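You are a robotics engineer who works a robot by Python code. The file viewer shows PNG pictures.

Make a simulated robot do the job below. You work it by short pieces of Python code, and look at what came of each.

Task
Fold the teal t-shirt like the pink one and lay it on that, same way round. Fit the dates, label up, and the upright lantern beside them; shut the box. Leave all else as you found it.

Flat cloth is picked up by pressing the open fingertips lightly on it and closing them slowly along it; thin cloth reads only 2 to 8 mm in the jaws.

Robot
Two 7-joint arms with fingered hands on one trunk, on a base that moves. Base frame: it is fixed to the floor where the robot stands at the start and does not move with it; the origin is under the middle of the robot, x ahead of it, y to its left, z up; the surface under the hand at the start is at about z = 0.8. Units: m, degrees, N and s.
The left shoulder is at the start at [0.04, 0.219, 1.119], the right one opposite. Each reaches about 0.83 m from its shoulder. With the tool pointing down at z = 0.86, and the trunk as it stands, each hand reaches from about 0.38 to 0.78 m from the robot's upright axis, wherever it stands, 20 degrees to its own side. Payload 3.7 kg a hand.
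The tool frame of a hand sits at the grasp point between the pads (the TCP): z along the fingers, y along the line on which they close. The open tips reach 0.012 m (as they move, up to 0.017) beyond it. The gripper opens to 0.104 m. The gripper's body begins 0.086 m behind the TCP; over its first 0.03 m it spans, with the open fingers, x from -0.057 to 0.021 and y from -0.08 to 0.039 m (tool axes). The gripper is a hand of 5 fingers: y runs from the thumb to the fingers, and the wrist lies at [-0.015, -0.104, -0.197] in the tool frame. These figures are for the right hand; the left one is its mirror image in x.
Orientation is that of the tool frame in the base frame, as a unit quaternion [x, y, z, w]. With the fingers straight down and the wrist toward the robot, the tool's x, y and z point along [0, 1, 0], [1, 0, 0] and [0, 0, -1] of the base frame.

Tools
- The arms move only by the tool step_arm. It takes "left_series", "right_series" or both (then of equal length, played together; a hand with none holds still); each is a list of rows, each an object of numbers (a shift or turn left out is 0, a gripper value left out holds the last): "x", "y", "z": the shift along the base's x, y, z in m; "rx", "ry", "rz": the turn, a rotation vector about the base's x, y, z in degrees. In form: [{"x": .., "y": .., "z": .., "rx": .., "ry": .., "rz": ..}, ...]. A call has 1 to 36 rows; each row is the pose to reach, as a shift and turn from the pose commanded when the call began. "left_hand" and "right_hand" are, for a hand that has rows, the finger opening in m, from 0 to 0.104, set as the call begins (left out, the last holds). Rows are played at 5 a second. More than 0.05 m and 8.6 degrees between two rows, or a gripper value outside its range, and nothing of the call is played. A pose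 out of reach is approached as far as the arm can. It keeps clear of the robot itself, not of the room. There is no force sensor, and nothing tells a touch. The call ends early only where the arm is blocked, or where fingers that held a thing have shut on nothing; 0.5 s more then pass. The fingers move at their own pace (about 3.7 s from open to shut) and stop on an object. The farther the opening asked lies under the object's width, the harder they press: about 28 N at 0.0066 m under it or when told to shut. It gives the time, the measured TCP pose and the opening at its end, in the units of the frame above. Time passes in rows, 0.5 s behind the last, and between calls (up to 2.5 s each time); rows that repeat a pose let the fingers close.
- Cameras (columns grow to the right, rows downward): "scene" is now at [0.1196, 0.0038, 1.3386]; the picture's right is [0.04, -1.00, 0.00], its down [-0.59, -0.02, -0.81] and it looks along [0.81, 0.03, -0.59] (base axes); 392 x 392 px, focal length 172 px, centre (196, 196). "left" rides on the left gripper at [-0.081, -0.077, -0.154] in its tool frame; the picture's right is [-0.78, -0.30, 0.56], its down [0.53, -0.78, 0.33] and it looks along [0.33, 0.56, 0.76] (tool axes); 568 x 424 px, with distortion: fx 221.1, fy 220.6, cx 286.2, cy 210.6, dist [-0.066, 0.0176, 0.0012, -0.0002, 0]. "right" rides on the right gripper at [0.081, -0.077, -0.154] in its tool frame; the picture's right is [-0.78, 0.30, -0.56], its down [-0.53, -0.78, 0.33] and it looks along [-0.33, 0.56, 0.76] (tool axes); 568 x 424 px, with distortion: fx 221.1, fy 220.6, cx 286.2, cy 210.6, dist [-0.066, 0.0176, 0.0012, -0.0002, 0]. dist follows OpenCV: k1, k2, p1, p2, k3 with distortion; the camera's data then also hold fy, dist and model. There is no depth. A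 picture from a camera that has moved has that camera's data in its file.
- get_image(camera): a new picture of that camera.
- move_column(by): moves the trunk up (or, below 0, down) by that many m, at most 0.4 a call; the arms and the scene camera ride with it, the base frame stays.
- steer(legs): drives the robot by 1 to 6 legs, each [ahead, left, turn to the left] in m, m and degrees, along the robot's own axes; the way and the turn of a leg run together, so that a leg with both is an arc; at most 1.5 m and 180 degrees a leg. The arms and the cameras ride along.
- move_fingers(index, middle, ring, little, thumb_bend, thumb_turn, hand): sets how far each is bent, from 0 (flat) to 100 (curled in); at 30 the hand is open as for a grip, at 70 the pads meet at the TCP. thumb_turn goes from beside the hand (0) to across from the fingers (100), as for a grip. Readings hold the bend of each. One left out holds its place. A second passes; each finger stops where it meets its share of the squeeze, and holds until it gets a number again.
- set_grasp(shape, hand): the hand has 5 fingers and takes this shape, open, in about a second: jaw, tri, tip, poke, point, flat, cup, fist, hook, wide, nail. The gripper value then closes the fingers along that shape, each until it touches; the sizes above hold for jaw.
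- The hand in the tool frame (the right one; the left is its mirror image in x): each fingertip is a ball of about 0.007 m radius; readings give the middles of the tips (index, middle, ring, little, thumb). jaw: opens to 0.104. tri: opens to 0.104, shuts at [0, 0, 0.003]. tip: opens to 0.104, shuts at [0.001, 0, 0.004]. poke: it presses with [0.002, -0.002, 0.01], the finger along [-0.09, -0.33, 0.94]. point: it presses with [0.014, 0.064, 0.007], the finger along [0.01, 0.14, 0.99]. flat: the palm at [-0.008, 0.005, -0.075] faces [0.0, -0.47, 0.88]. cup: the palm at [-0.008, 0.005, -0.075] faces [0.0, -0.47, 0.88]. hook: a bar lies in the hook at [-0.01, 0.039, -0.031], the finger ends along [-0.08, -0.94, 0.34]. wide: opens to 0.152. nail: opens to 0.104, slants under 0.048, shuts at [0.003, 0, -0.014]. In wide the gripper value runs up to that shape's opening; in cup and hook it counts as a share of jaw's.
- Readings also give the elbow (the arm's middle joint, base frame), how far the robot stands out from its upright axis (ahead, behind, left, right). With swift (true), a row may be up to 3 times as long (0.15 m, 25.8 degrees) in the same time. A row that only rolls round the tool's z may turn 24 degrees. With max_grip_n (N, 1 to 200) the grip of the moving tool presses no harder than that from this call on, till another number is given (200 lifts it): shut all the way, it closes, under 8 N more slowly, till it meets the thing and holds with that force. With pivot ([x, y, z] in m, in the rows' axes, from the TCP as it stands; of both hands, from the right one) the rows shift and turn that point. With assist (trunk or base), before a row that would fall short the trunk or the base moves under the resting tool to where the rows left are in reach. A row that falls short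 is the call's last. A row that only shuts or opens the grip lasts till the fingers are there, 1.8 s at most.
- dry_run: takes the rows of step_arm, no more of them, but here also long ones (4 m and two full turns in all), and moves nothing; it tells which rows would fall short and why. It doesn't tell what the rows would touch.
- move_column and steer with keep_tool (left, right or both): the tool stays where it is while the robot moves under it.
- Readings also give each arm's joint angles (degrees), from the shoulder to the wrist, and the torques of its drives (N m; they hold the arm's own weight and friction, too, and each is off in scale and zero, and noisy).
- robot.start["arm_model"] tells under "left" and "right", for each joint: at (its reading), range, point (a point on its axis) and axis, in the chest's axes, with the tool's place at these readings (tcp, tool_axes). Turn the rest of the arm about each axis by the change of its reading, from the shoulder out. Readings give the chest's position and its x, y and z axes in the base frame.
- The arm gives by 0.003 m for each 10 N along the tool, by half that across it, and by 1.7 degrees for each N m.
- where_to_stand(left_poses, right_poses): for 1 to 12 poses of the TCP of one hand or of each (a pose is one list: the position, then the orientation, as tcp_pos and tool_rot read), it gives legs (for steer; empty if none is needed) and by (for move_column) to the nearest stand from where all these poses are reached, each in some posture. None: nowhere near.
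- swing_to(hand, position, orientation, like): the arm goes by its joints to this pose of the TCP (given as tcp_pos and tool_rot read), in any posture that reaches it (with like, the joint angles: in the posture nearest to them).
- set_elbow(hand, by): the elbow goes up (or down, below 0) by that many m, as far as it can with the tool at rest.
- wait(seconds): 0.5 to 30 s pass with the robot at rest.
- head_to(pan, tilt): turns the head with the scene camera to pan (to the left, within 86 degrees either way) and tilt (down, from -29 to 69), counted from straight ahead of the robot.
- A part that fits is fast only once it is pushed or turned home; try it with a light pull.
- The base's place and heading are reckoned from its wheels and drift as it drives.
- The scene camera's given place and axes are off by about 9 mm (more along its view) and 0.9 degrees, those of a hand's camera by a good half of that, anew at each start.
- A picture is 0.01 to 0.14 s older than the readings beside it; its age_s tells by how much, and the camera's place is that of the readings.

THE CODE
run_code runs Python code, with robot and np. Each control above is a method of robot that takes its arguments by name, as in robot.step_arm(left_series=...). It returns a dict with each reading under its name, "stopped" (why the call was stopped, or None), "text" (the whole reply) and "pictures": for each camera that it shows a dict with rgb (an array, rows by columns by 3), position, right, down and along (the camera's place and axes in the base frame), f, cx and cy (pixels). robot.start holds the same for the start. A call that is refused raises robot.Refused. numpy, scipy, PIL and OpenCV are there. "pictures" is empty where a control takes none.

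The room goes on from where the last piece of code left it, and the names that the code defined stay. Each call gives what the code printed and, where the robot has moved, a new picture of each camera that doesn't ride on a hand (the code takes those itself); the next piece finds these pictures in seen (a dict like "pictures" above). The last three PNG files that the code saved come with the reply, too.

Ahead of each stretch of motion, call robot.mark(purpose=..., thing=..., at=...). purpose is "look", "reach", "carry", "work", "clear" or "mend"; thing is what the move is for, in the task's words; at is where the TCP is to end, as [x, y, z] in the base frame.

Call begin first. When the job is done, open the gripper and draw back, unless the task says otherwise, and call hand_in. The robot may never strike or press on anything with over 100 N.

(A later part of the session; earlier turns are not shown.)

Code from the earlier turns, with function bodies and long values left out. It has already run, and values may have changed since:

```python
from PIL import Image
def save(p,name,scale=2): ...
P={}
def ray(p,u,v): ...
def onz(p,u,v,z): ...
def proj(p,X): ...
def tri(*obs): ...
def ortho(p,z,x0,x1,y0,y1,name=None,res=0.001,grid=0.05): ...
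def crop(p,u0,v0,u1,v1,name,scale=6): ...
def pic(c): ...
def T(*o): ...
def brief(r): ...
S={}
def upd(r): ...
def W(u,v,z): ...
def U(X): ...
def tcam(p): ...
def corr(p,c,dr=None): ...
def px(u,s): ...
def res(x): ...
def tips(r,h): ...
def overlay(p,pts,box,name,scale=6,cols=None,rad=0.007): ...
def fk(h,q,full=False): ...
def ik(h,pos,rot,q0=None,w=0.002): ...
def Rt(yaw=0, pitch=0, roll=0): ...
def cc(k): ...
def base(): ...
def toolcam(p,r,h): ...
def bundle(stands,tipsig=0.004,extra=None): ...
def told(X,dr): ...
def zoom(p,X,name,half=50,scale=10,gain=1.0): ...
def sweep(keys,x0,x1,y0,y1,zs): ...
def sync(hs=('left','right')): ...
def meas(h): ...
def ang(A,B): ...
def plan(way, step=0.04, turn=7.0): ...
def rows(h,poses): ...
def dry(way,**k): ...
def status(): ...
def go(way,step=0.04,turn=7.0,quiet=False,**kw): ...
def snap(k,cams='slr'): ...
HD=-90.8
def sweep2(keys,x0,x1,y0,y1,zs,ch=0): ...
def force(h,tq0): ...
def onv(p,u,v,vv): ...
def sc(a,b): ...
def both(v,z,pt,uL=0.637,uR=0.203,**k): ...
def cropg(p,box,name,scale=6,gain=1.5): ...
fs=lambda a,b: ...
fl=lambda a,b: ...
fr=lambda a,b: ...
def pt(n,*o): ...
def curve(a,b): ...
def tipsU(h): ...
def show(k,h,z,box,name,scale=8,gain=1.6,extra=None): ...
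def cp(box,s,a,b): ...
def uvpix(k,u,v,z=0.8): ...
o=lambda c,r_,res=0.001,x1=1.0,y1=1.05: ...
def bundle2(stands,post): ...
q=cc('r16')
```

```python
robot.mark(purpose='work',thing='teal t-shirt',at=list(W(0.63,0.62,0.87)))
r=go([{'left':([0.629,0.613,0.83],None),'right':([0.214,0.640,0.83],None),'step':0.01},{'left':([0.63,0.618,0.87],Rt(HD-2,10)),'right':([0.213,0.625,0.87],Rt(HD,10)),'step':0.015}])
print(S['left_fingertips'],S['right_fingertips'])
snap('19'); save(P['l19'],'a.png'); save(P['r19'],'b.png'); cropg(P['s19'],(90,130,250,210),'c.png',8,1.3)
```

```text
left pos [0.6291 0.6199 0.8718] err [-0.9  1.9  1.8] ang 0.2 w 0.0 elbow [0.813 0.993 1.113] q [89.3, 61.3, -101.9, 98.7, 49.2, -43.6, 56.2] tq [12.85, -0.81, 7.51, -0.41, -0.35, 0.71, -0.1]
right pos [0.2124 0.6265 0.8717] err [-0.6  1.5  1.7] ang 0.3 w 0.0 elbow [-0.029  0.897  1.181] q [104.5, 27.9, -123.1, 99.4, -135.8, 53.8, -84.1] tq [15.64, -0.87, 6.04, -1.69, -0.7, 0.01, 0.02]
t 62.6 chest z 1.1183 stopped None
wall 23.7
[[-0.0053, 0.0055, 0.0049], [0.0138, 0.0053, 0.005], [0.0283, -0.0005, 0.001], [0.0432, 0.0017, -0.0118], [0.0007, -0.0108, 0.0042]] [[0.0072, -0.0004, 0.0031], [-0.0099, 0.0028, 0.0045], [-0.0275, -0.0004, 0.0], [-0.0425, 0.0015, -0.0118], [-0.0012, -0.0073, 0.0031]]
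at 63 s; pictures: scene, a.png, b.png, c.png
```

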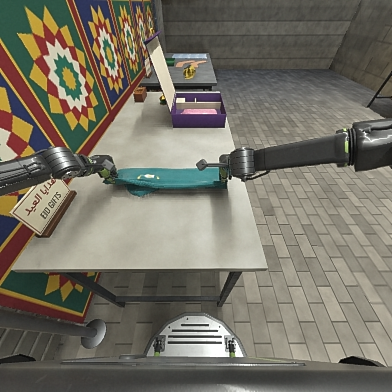

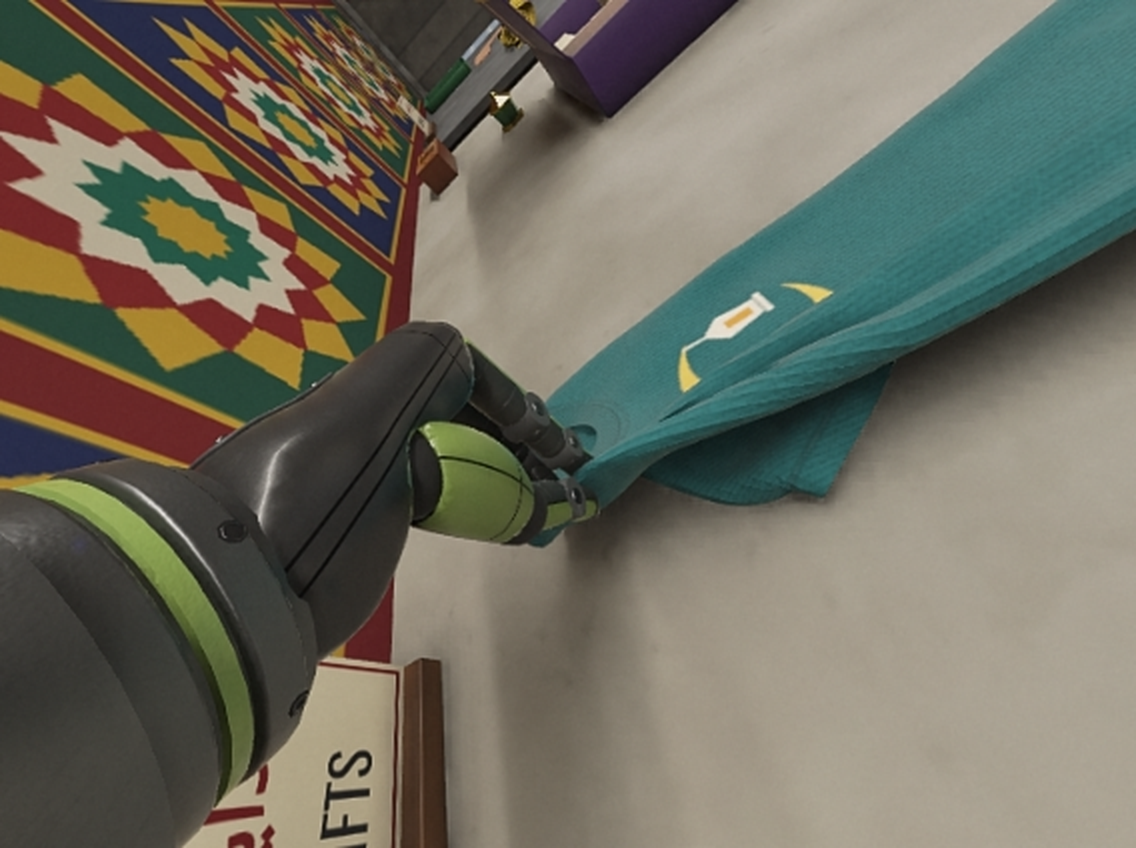

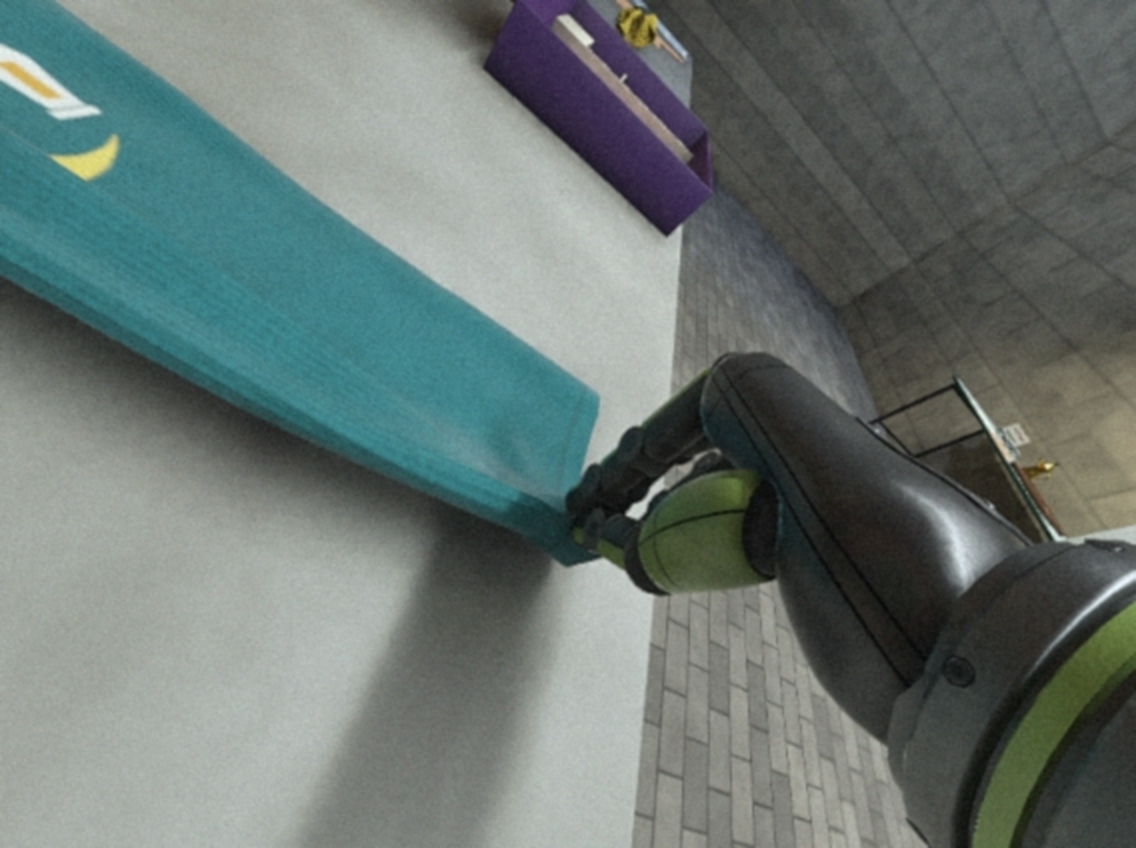

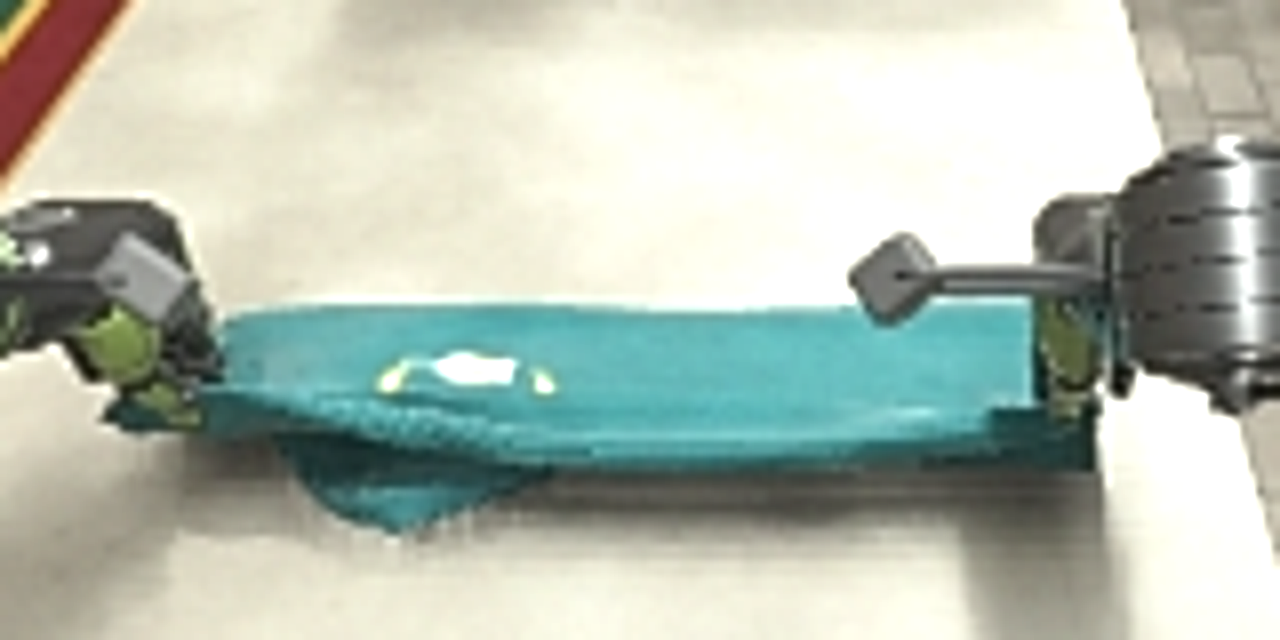

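```python
cropg(P['r19'],(220,190,340,300),'a.png',9,2.2); cropg(P['l19'],(255,130,475,290),'b.png',6,1.6)
ortho(tcam(cc('s19')),0.806,0.1,0.8,0.35,0.75,'c.png',res=0.0007)
```

```text
at 63 s; pictures: a.png, b.png, c.png
```

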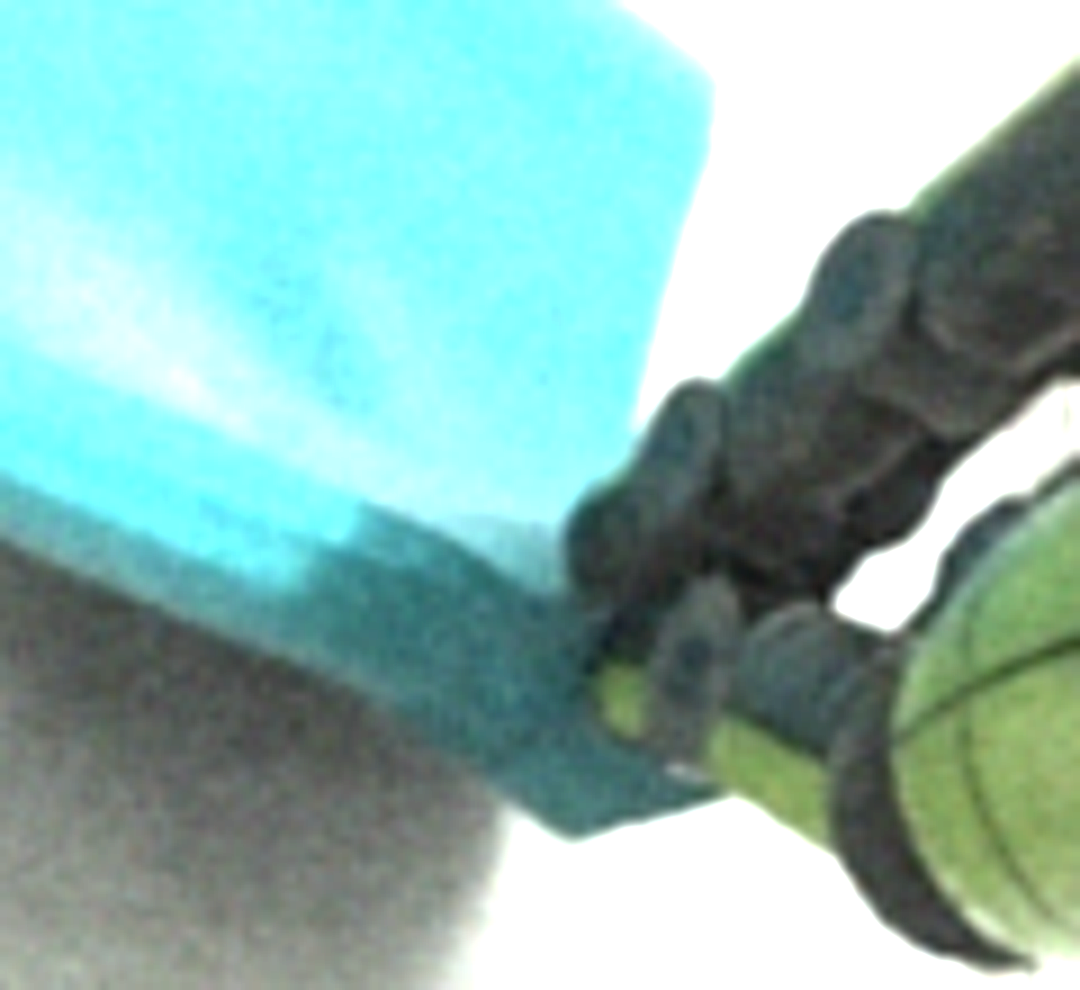

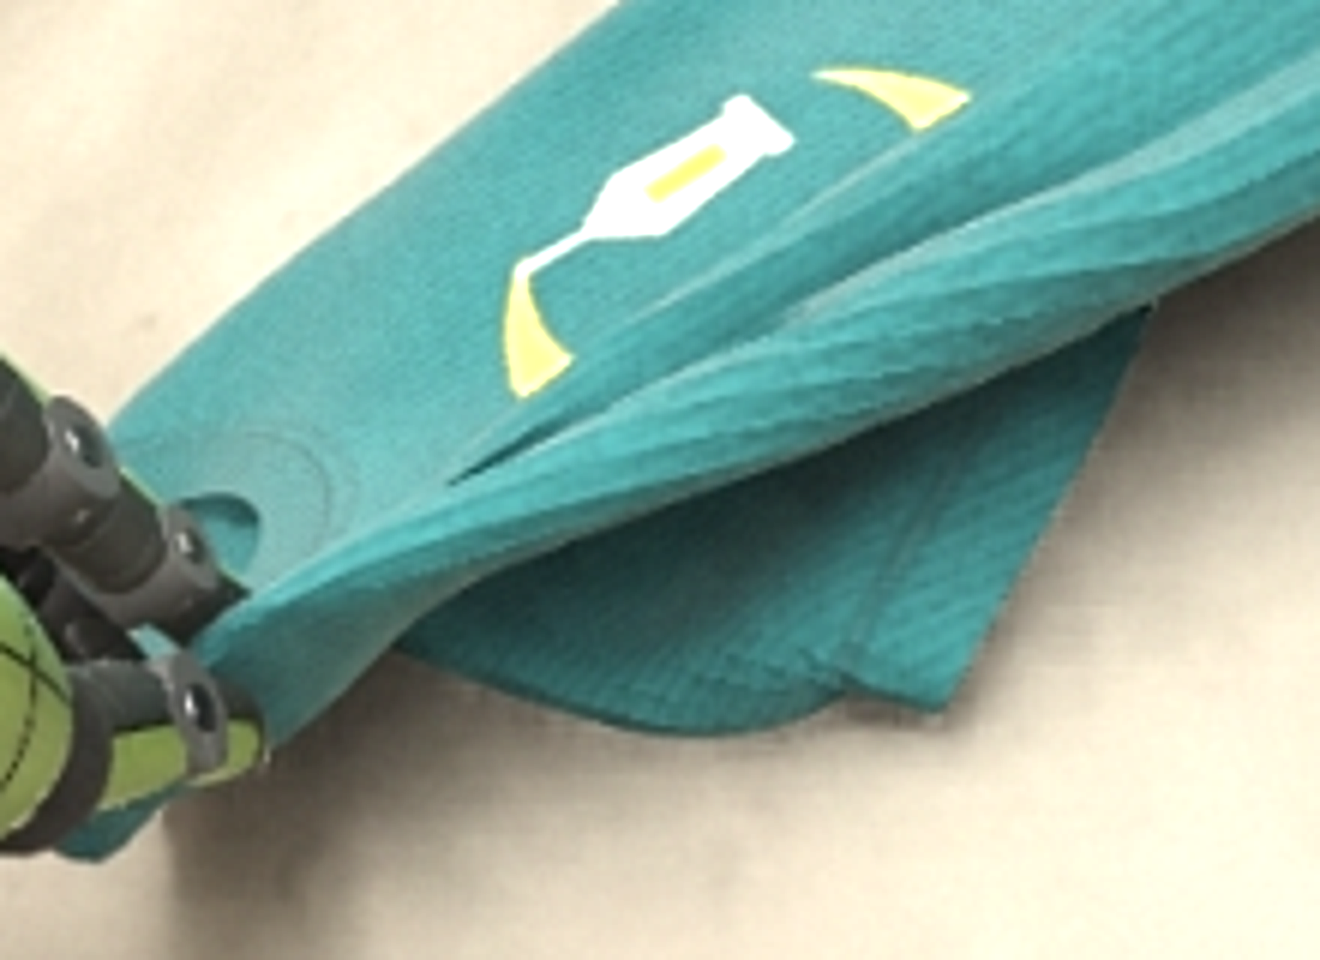

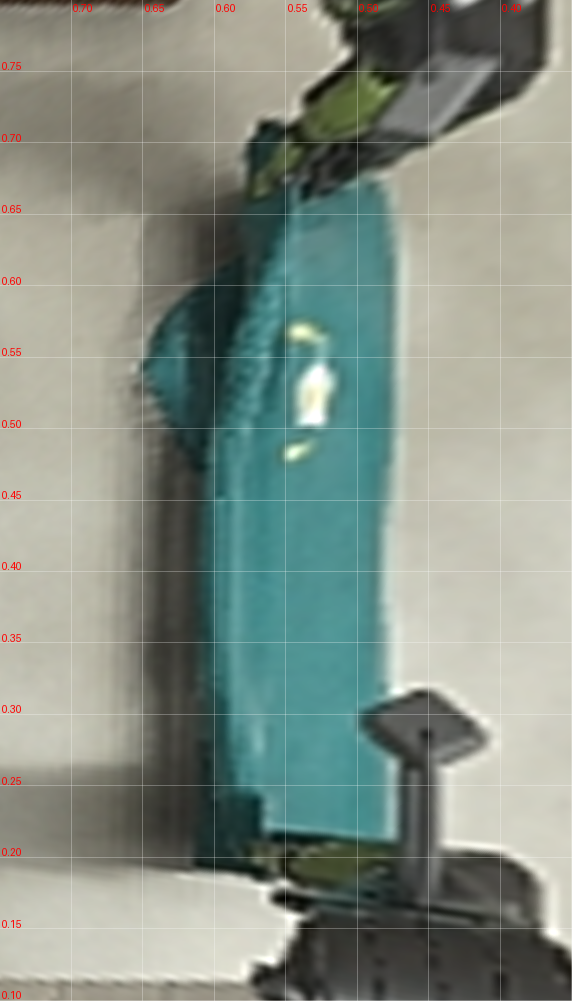

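```python
def both2(v,z,pt,dv=0.005,**k): return dict(left=([0.63,v,z],Rt(HD-2,pt)),right=([0.213,v+dv,z],Rt(HD,pt)),**k)
robot.mark(purpose='work',thing='teal t-shirt',at=list(W(0.63,0.495,0.99)))
r=go([both2(0.578,0.925,12,step=0.015),both2(0.525,0.972,14,step=0.015),both2(0.495,0.988,15,step=0.012)])
print(S['left_fingertips'],S['right_fingertips'])
snap('20'); save(P['l20'],'a.png'); save(P['r20'],'b.png'); cropg(P['s20'],(90,100,250,210),'c.png',8,1.5)
```

```text
left pos [0.6289 0.4959 0.9892] err [-1.1  0.9  1.2] ang 0.1 w 0.0 elbow [0.751 0.926 1.148] q [98.0, 44.5, -97.0, 67.8, 71.2, -43.4, 31.7] tq [16.94, -0.79, 6.71, -0.58, -0.42, 1.08, -0.01]
right pos [0.2126 0.5013 0.9887] err [-0.4  1.3  0.7] ang 0.3 w 0.0 elbow [0.021 0.886 1.209] q [109.2, 18.3, -118.4, 68.2, -112.8, 44.9, -112.4] tq [18.92, -0.1, 5.04, -2.76, -0.73, -0.39, 0.07]
t 66.2 chest z 1.1165 stopped None
wall 45.4
[[-0.0053, 0.0055, 0.0049], [0.0138, 0.0053, 0.005], [0.0283, -0.0005, 0.001], [0.0432, 0.0017, -0.0118], [0.0007, -0.0108, 0.0042]] [[0.0072, -0.0004, 0.0031], [-0.0099, 0.0028, 0.0045], [-0.0275, -0.0004, 0.0], [-0.0425, 0.0015, -0.0118], [-0.0012, -0.0073, 0.0031]]
at 67 s; pictures: scene, a.png, b.png, c.png
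```

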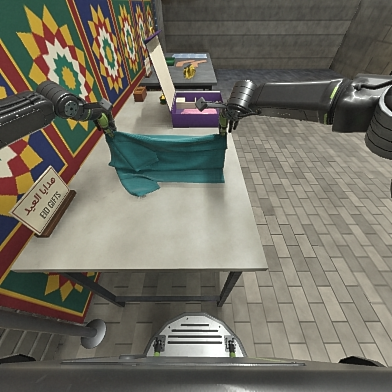

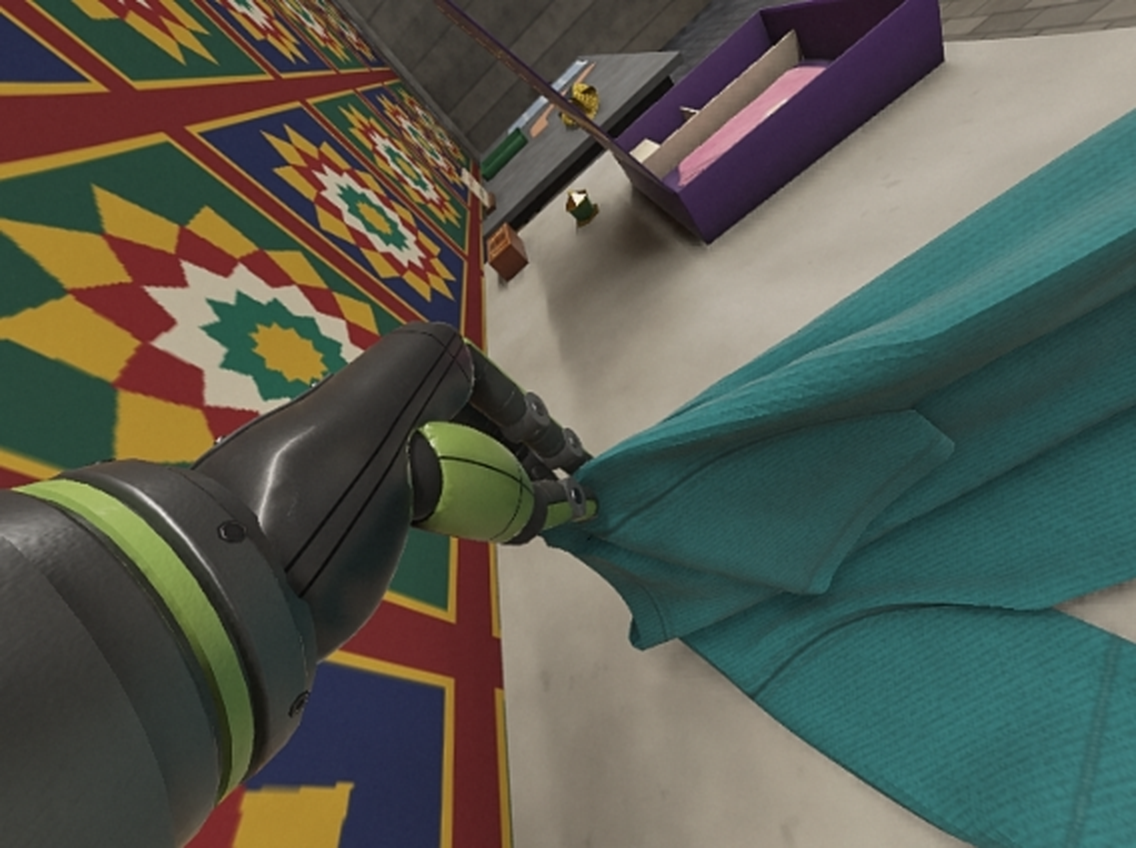

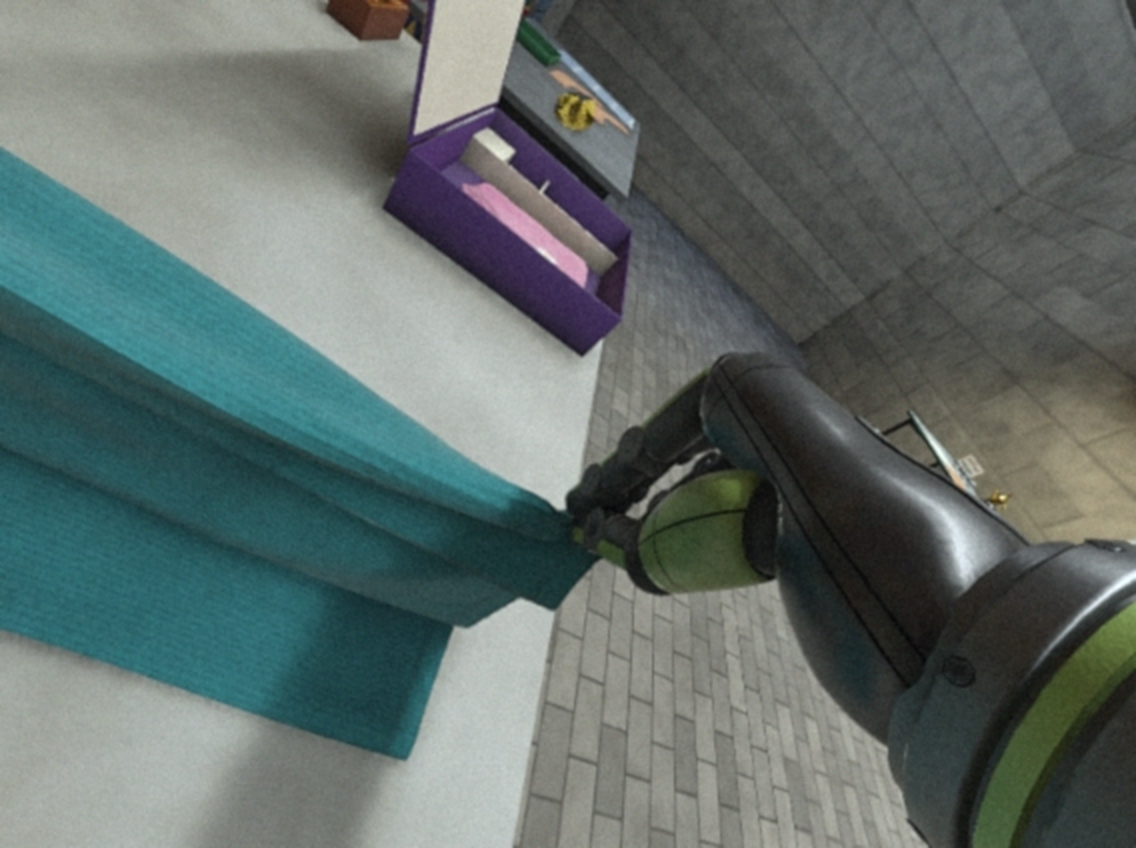

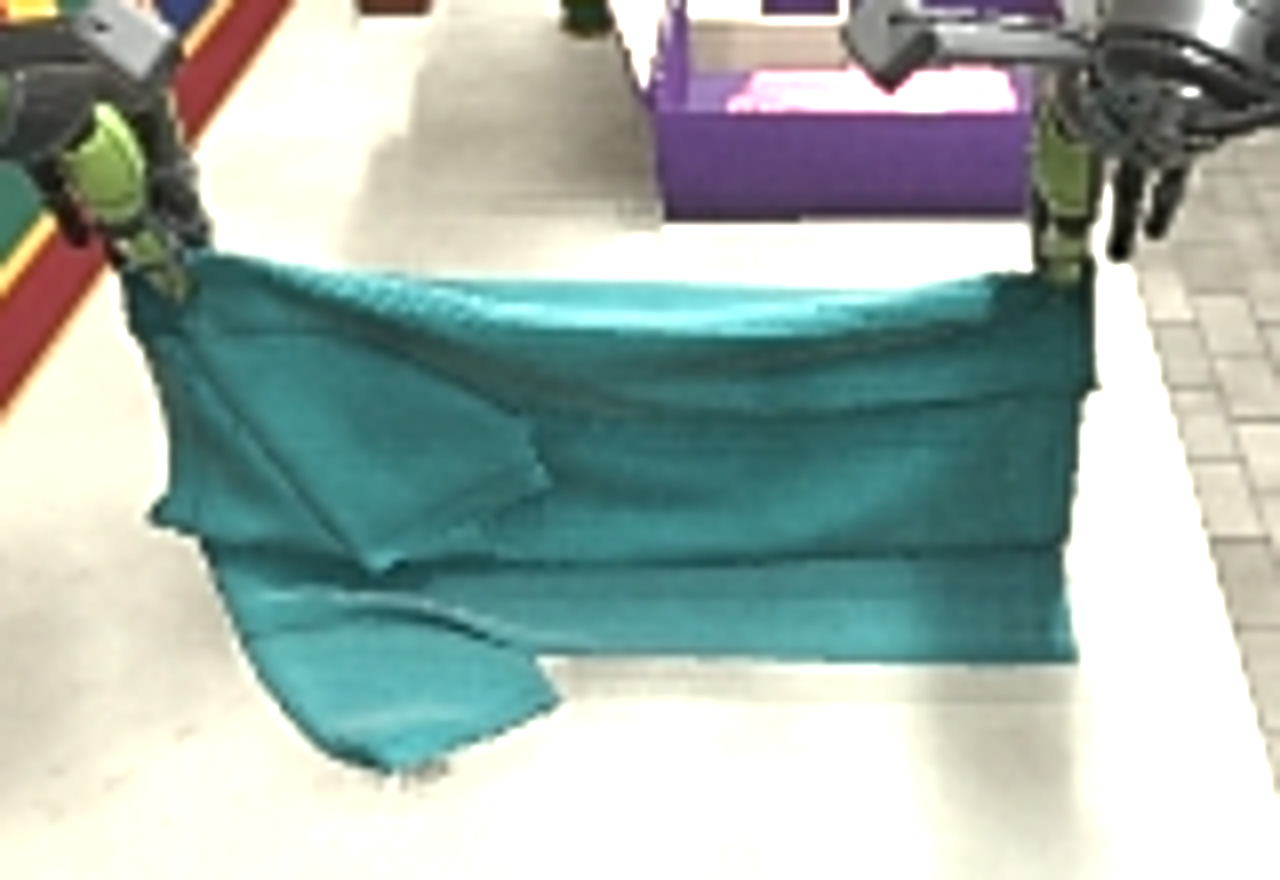

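```python
s=cc('s20');l=cc('l20');rr=cc('r20')
fs=lambda a,b:(s,*cp((90,100),8,a,b))
pt('S corner',fs(1062,548),(rr,468/2,627/2))
pt('panel corner',fs(1078,660),(rr,408/2,758/2))
pt('near panel corner',fs(1097,388),(rr,556/2,609/2))
pt('far collar',fs(150,518),(l,630/2,632/2))
pt('near sleeve tip',fs(378,570),(l,824/2,594/2))
pt('far pit',fs(535,657),(l,1050/2,608/2))
cropg(P['r20'],(150,230,320,400),'a.png',7,2.0); cropg(P['l20'],(255,200,475,400),'b.png',6,1.8)
ortho(tcam(cc('s20')),0.802,0.1,0.8,0.35,0.75,'c.png',res=0.0007)
```

```text
S corner [0.1956 0.5103 0.8284] [0.0051, 0.0051]
panel corner [0.1975 0.5846 0.8123] [0.0015, 0.0015]
near panel corner [0.196  0.528  0.9394] [0.0024, 0.0024]
far collar [0.6938 0.5036 0.8478] [0.0006, 0.0006]
near sleeve tip [0.572  0.5291 0.8301] [0.0022, 0.0022]
far pit [0.4856 0.5731 0.8062] [0.002, 0.002]
at 67 s; pictures: a.png, b.png, c.png
```

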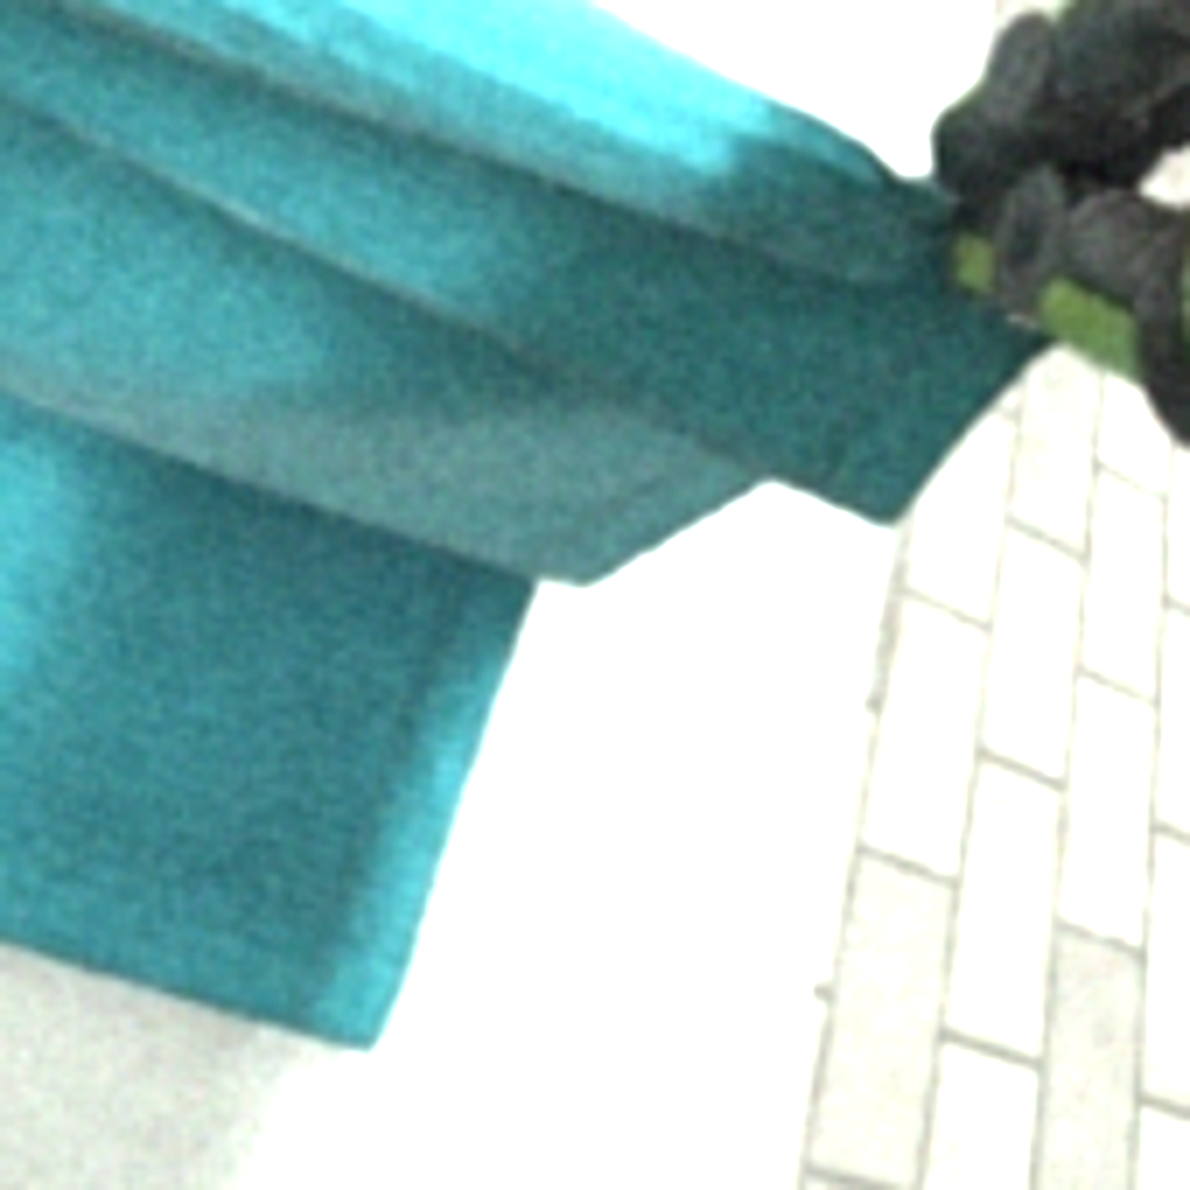

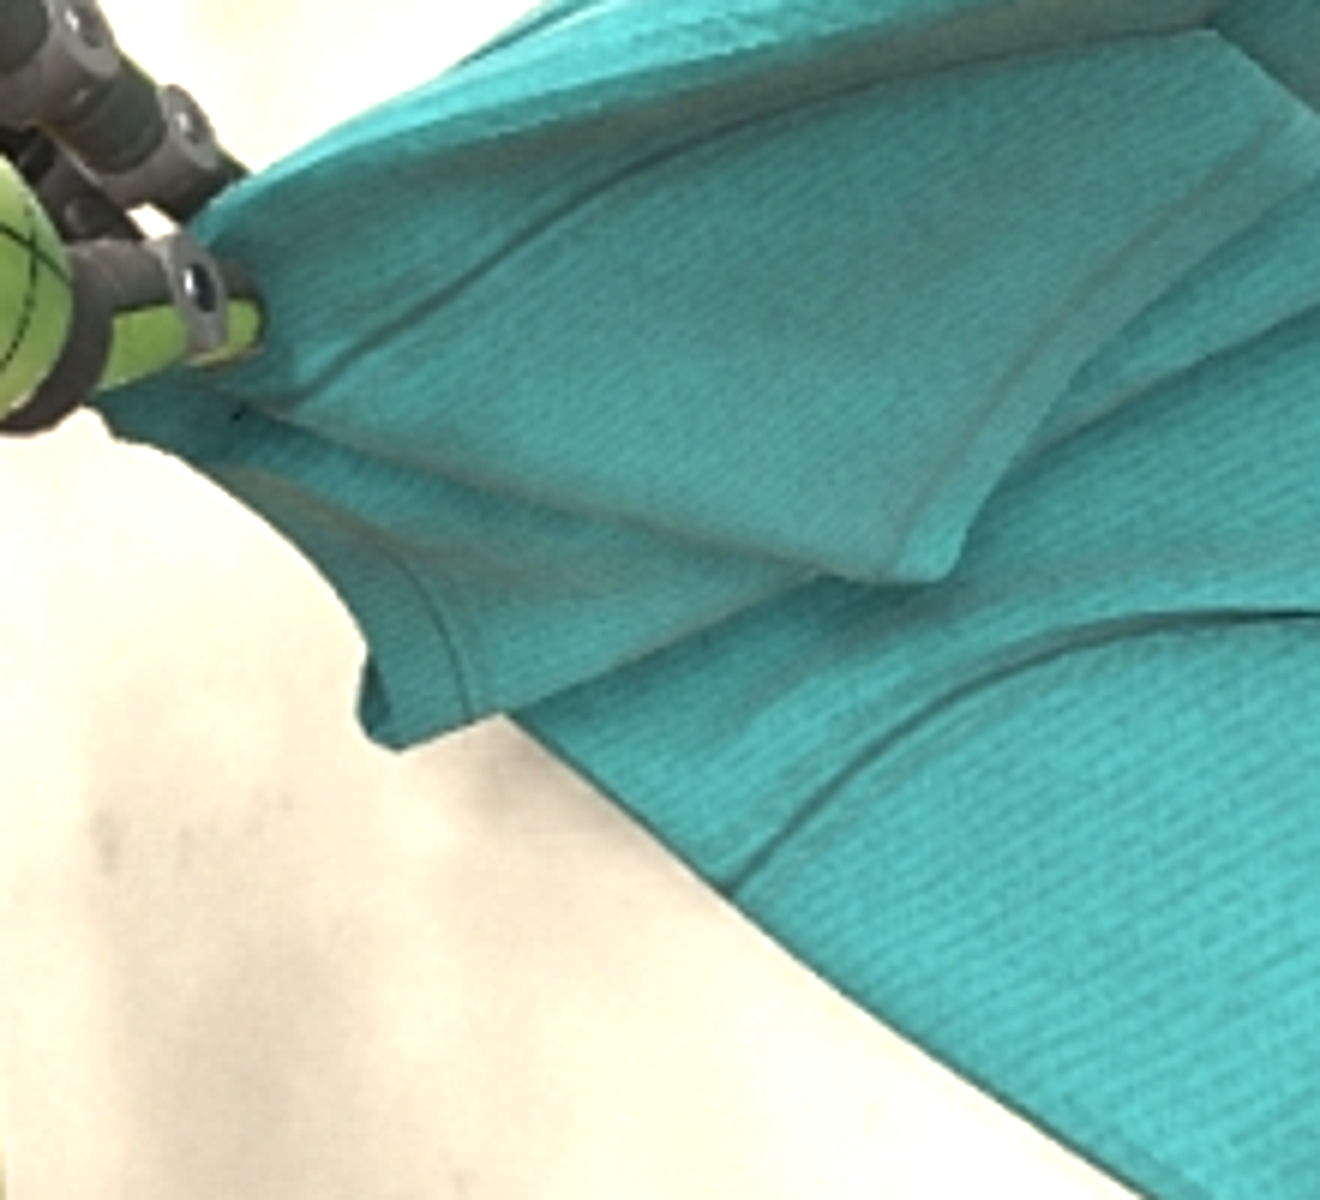

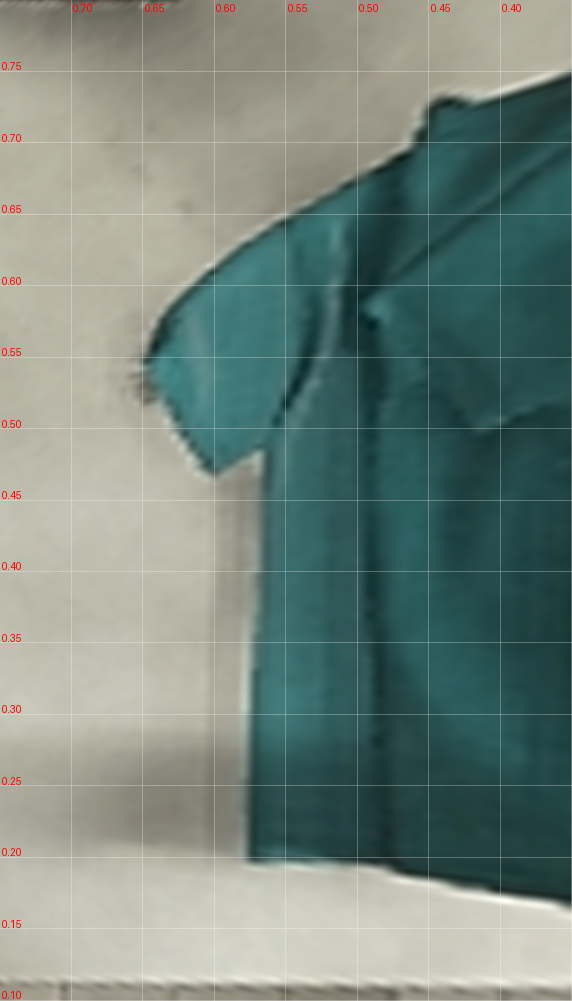

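```python
way=[both2(0.545,0.97,16,step=0.015),both2(0.598,0.922,18,dv=0.008,step=0.015),both2(0.625,0.868,17,dv=0.01,step=0.014),both2(0.655,0.823,15,dv=0.011,step=0.01)]
d=dry(way)
robot.mark(purpose='work',thing='teal t-shirt',at=list(W(0.63,0.655,0.823)))
if 'every row is in reach' in d['text']:
    r=go(way)
    snap('21'); save(P['l21'],'a.png'); save(P['r21'],'b.png'); ortho(tcam(cc('s21')),0.81,0.1,0.8,0.35,0.75,'c.png',res=0.0007)
```

```text
20 rows: every row is in reach
left fingertips at the last pose, as now bent (base frame): [[0.507, 0.744, 0.821], [0.527, 0.747, 0.821], [0.54, 0.754, 0.823], [0.555, 0.758, 0.836], [0.511, 0.76, 0.818]]
right fingertips at the last pose, as now bent (base frame): [[0.106, 0.693, 0.821], [0.09, 0.687, 0.82], [0.071, 0.689, 0.824], [0.056, 0.688, 0.836], [0.097, 0.7, 0.819]]
left pos [0.6295 0.6568 0.8239] err [-0.5  1.8  0.9] ang 0.2 w 0.0 elbow [0.829 1.024 1.084] q [77.1, 66.8, -99.0, 107.1, 26.0, -40.5, 72.8] tq [11.31, 1.18, 7.06, 0.59, -0.55, 0.44, -0.09]
right pos [0.2125 0.6675 0.8243] err [-0.5  1.5  1.3] ang 0.4 w 0.0 elbow [-0.038  0.897  1.147] q [98.0, 29.4, -126.0, 108.9, -155.0, 61.9, -69.0] tq [14.51, 0.32, 5.08, -0.22, -0.66, 0.33, 0.04]
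t 71.0 chest z 1.1185 stopped None
wall 61.7
at 72 s; pictures: scene, a.png, b.png, c.png
```

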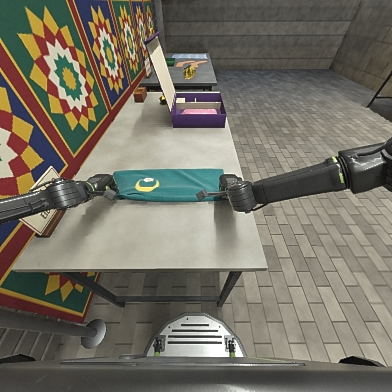

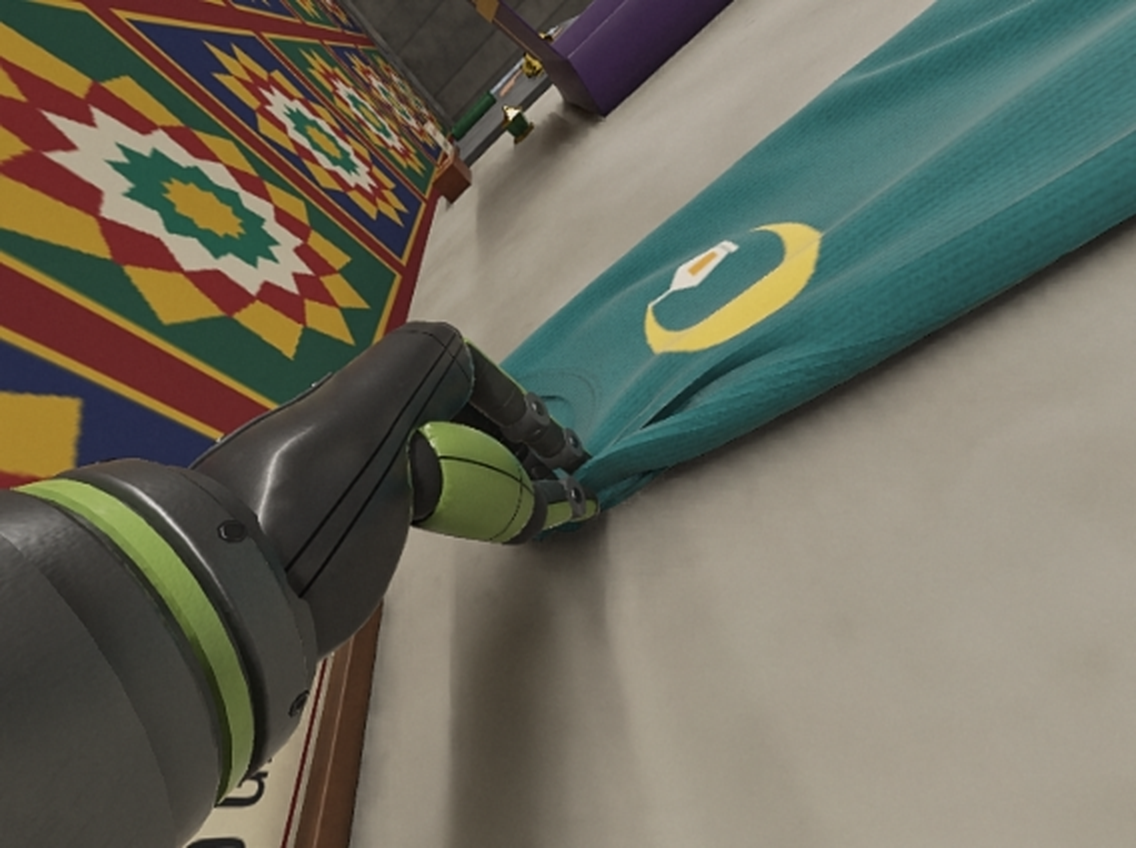

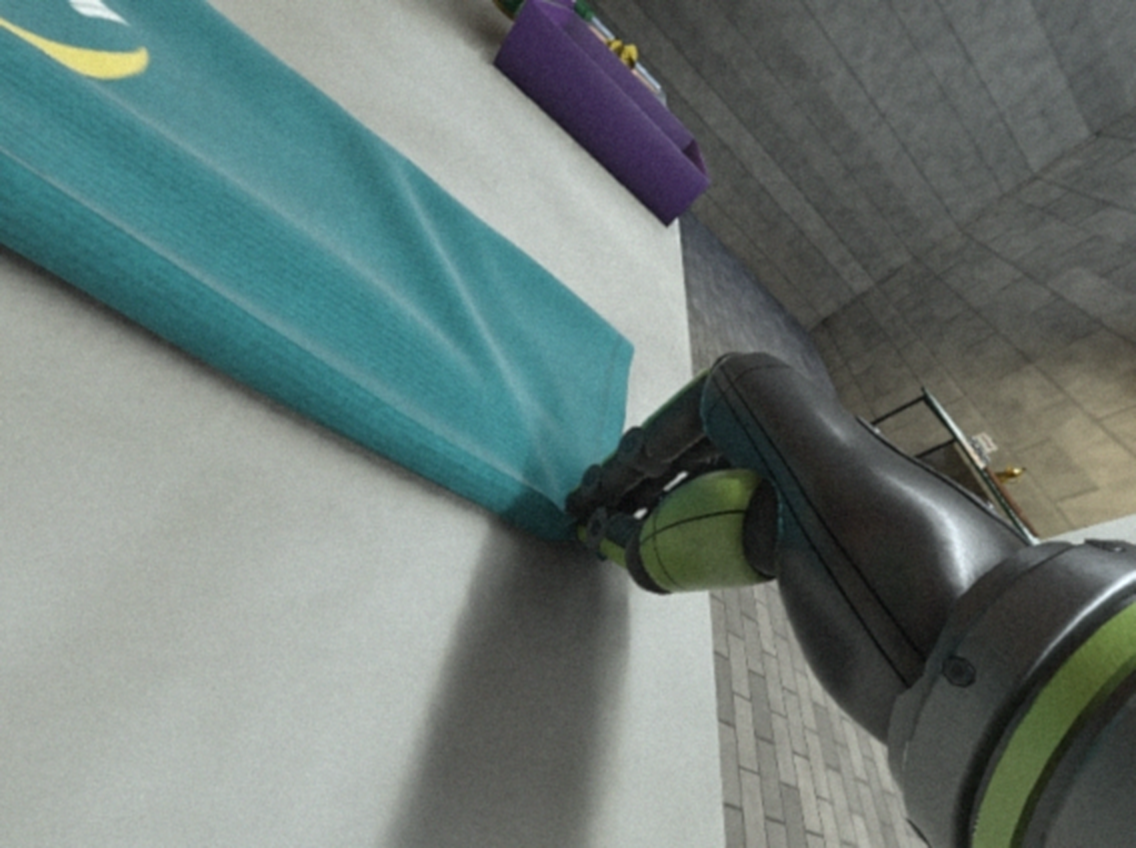

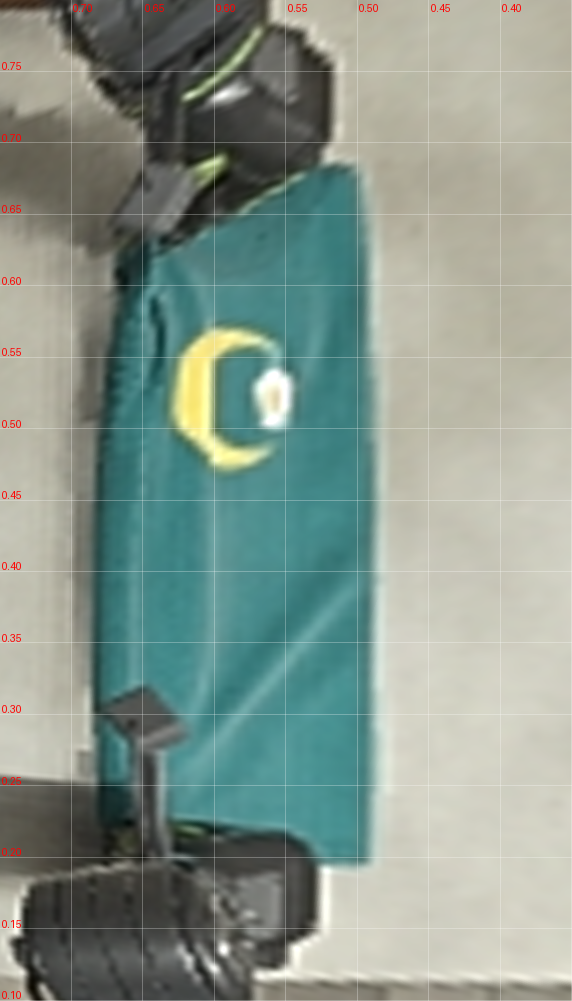

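```python
robot.mark(purpose='clear',thing='teal t-shirt',at=list(W(0.6,0.7,1.05)))
r=go([both2(0.657,0.823,14,dv=0.011,n=2),both2(0.662,0.825,12,dv=0.011,n=4),both2(0.668,0.88,6,dv=0.011,step=0.02),
      {'left':([0.58,0.72,1.05],Rt(HD)),'right':([0.16,0.72,1.05],Rt(HD)),'step':0.035}],left_hand=0.04,right_hand=0.04)
snap('22'); save(P['l22'],'a.png'); save(P['r22'],'b.png')
ims=[ortho(tcam(cc(k)),0.81,0.12,0.75,0.42,0.75,res=0.0007) for k in ['s22','l22','r22']]
Image.fromarray(np.hstack([np.asarray(i) for i in ims])).save('c.png')
```

```text
left pos [0.5788 0.7221 1.0512] err [-1.2  2.1  1.2] ang 0.4 w 0.0409 elbow [0.816 1.01  1.182] q [112.5, 62.3, -91.8, 114.0, 77.4, -79.4, 53.4] tq [11.43, -2.84, 6.75, -1.43, -0.54, 0.68, -0.08]
right pos [0.1584 0.7219 1.0508] err [-1.6  1.9  0.8] ang 0.3 w 0.0409 elbow [-0.098  0.994  1.277] q [132.5, 42.9, -117.7, 112.4, -95.6, 65.9, -110.6] tq [11.95, -3.23, 5.77, -3.04, -0.66, -0.4, 0.02]
t 75.6 chest z 1.1188 stopped None
wall 23.5
at 76 s; pictures: scene, a.png, b.png, c.png
```

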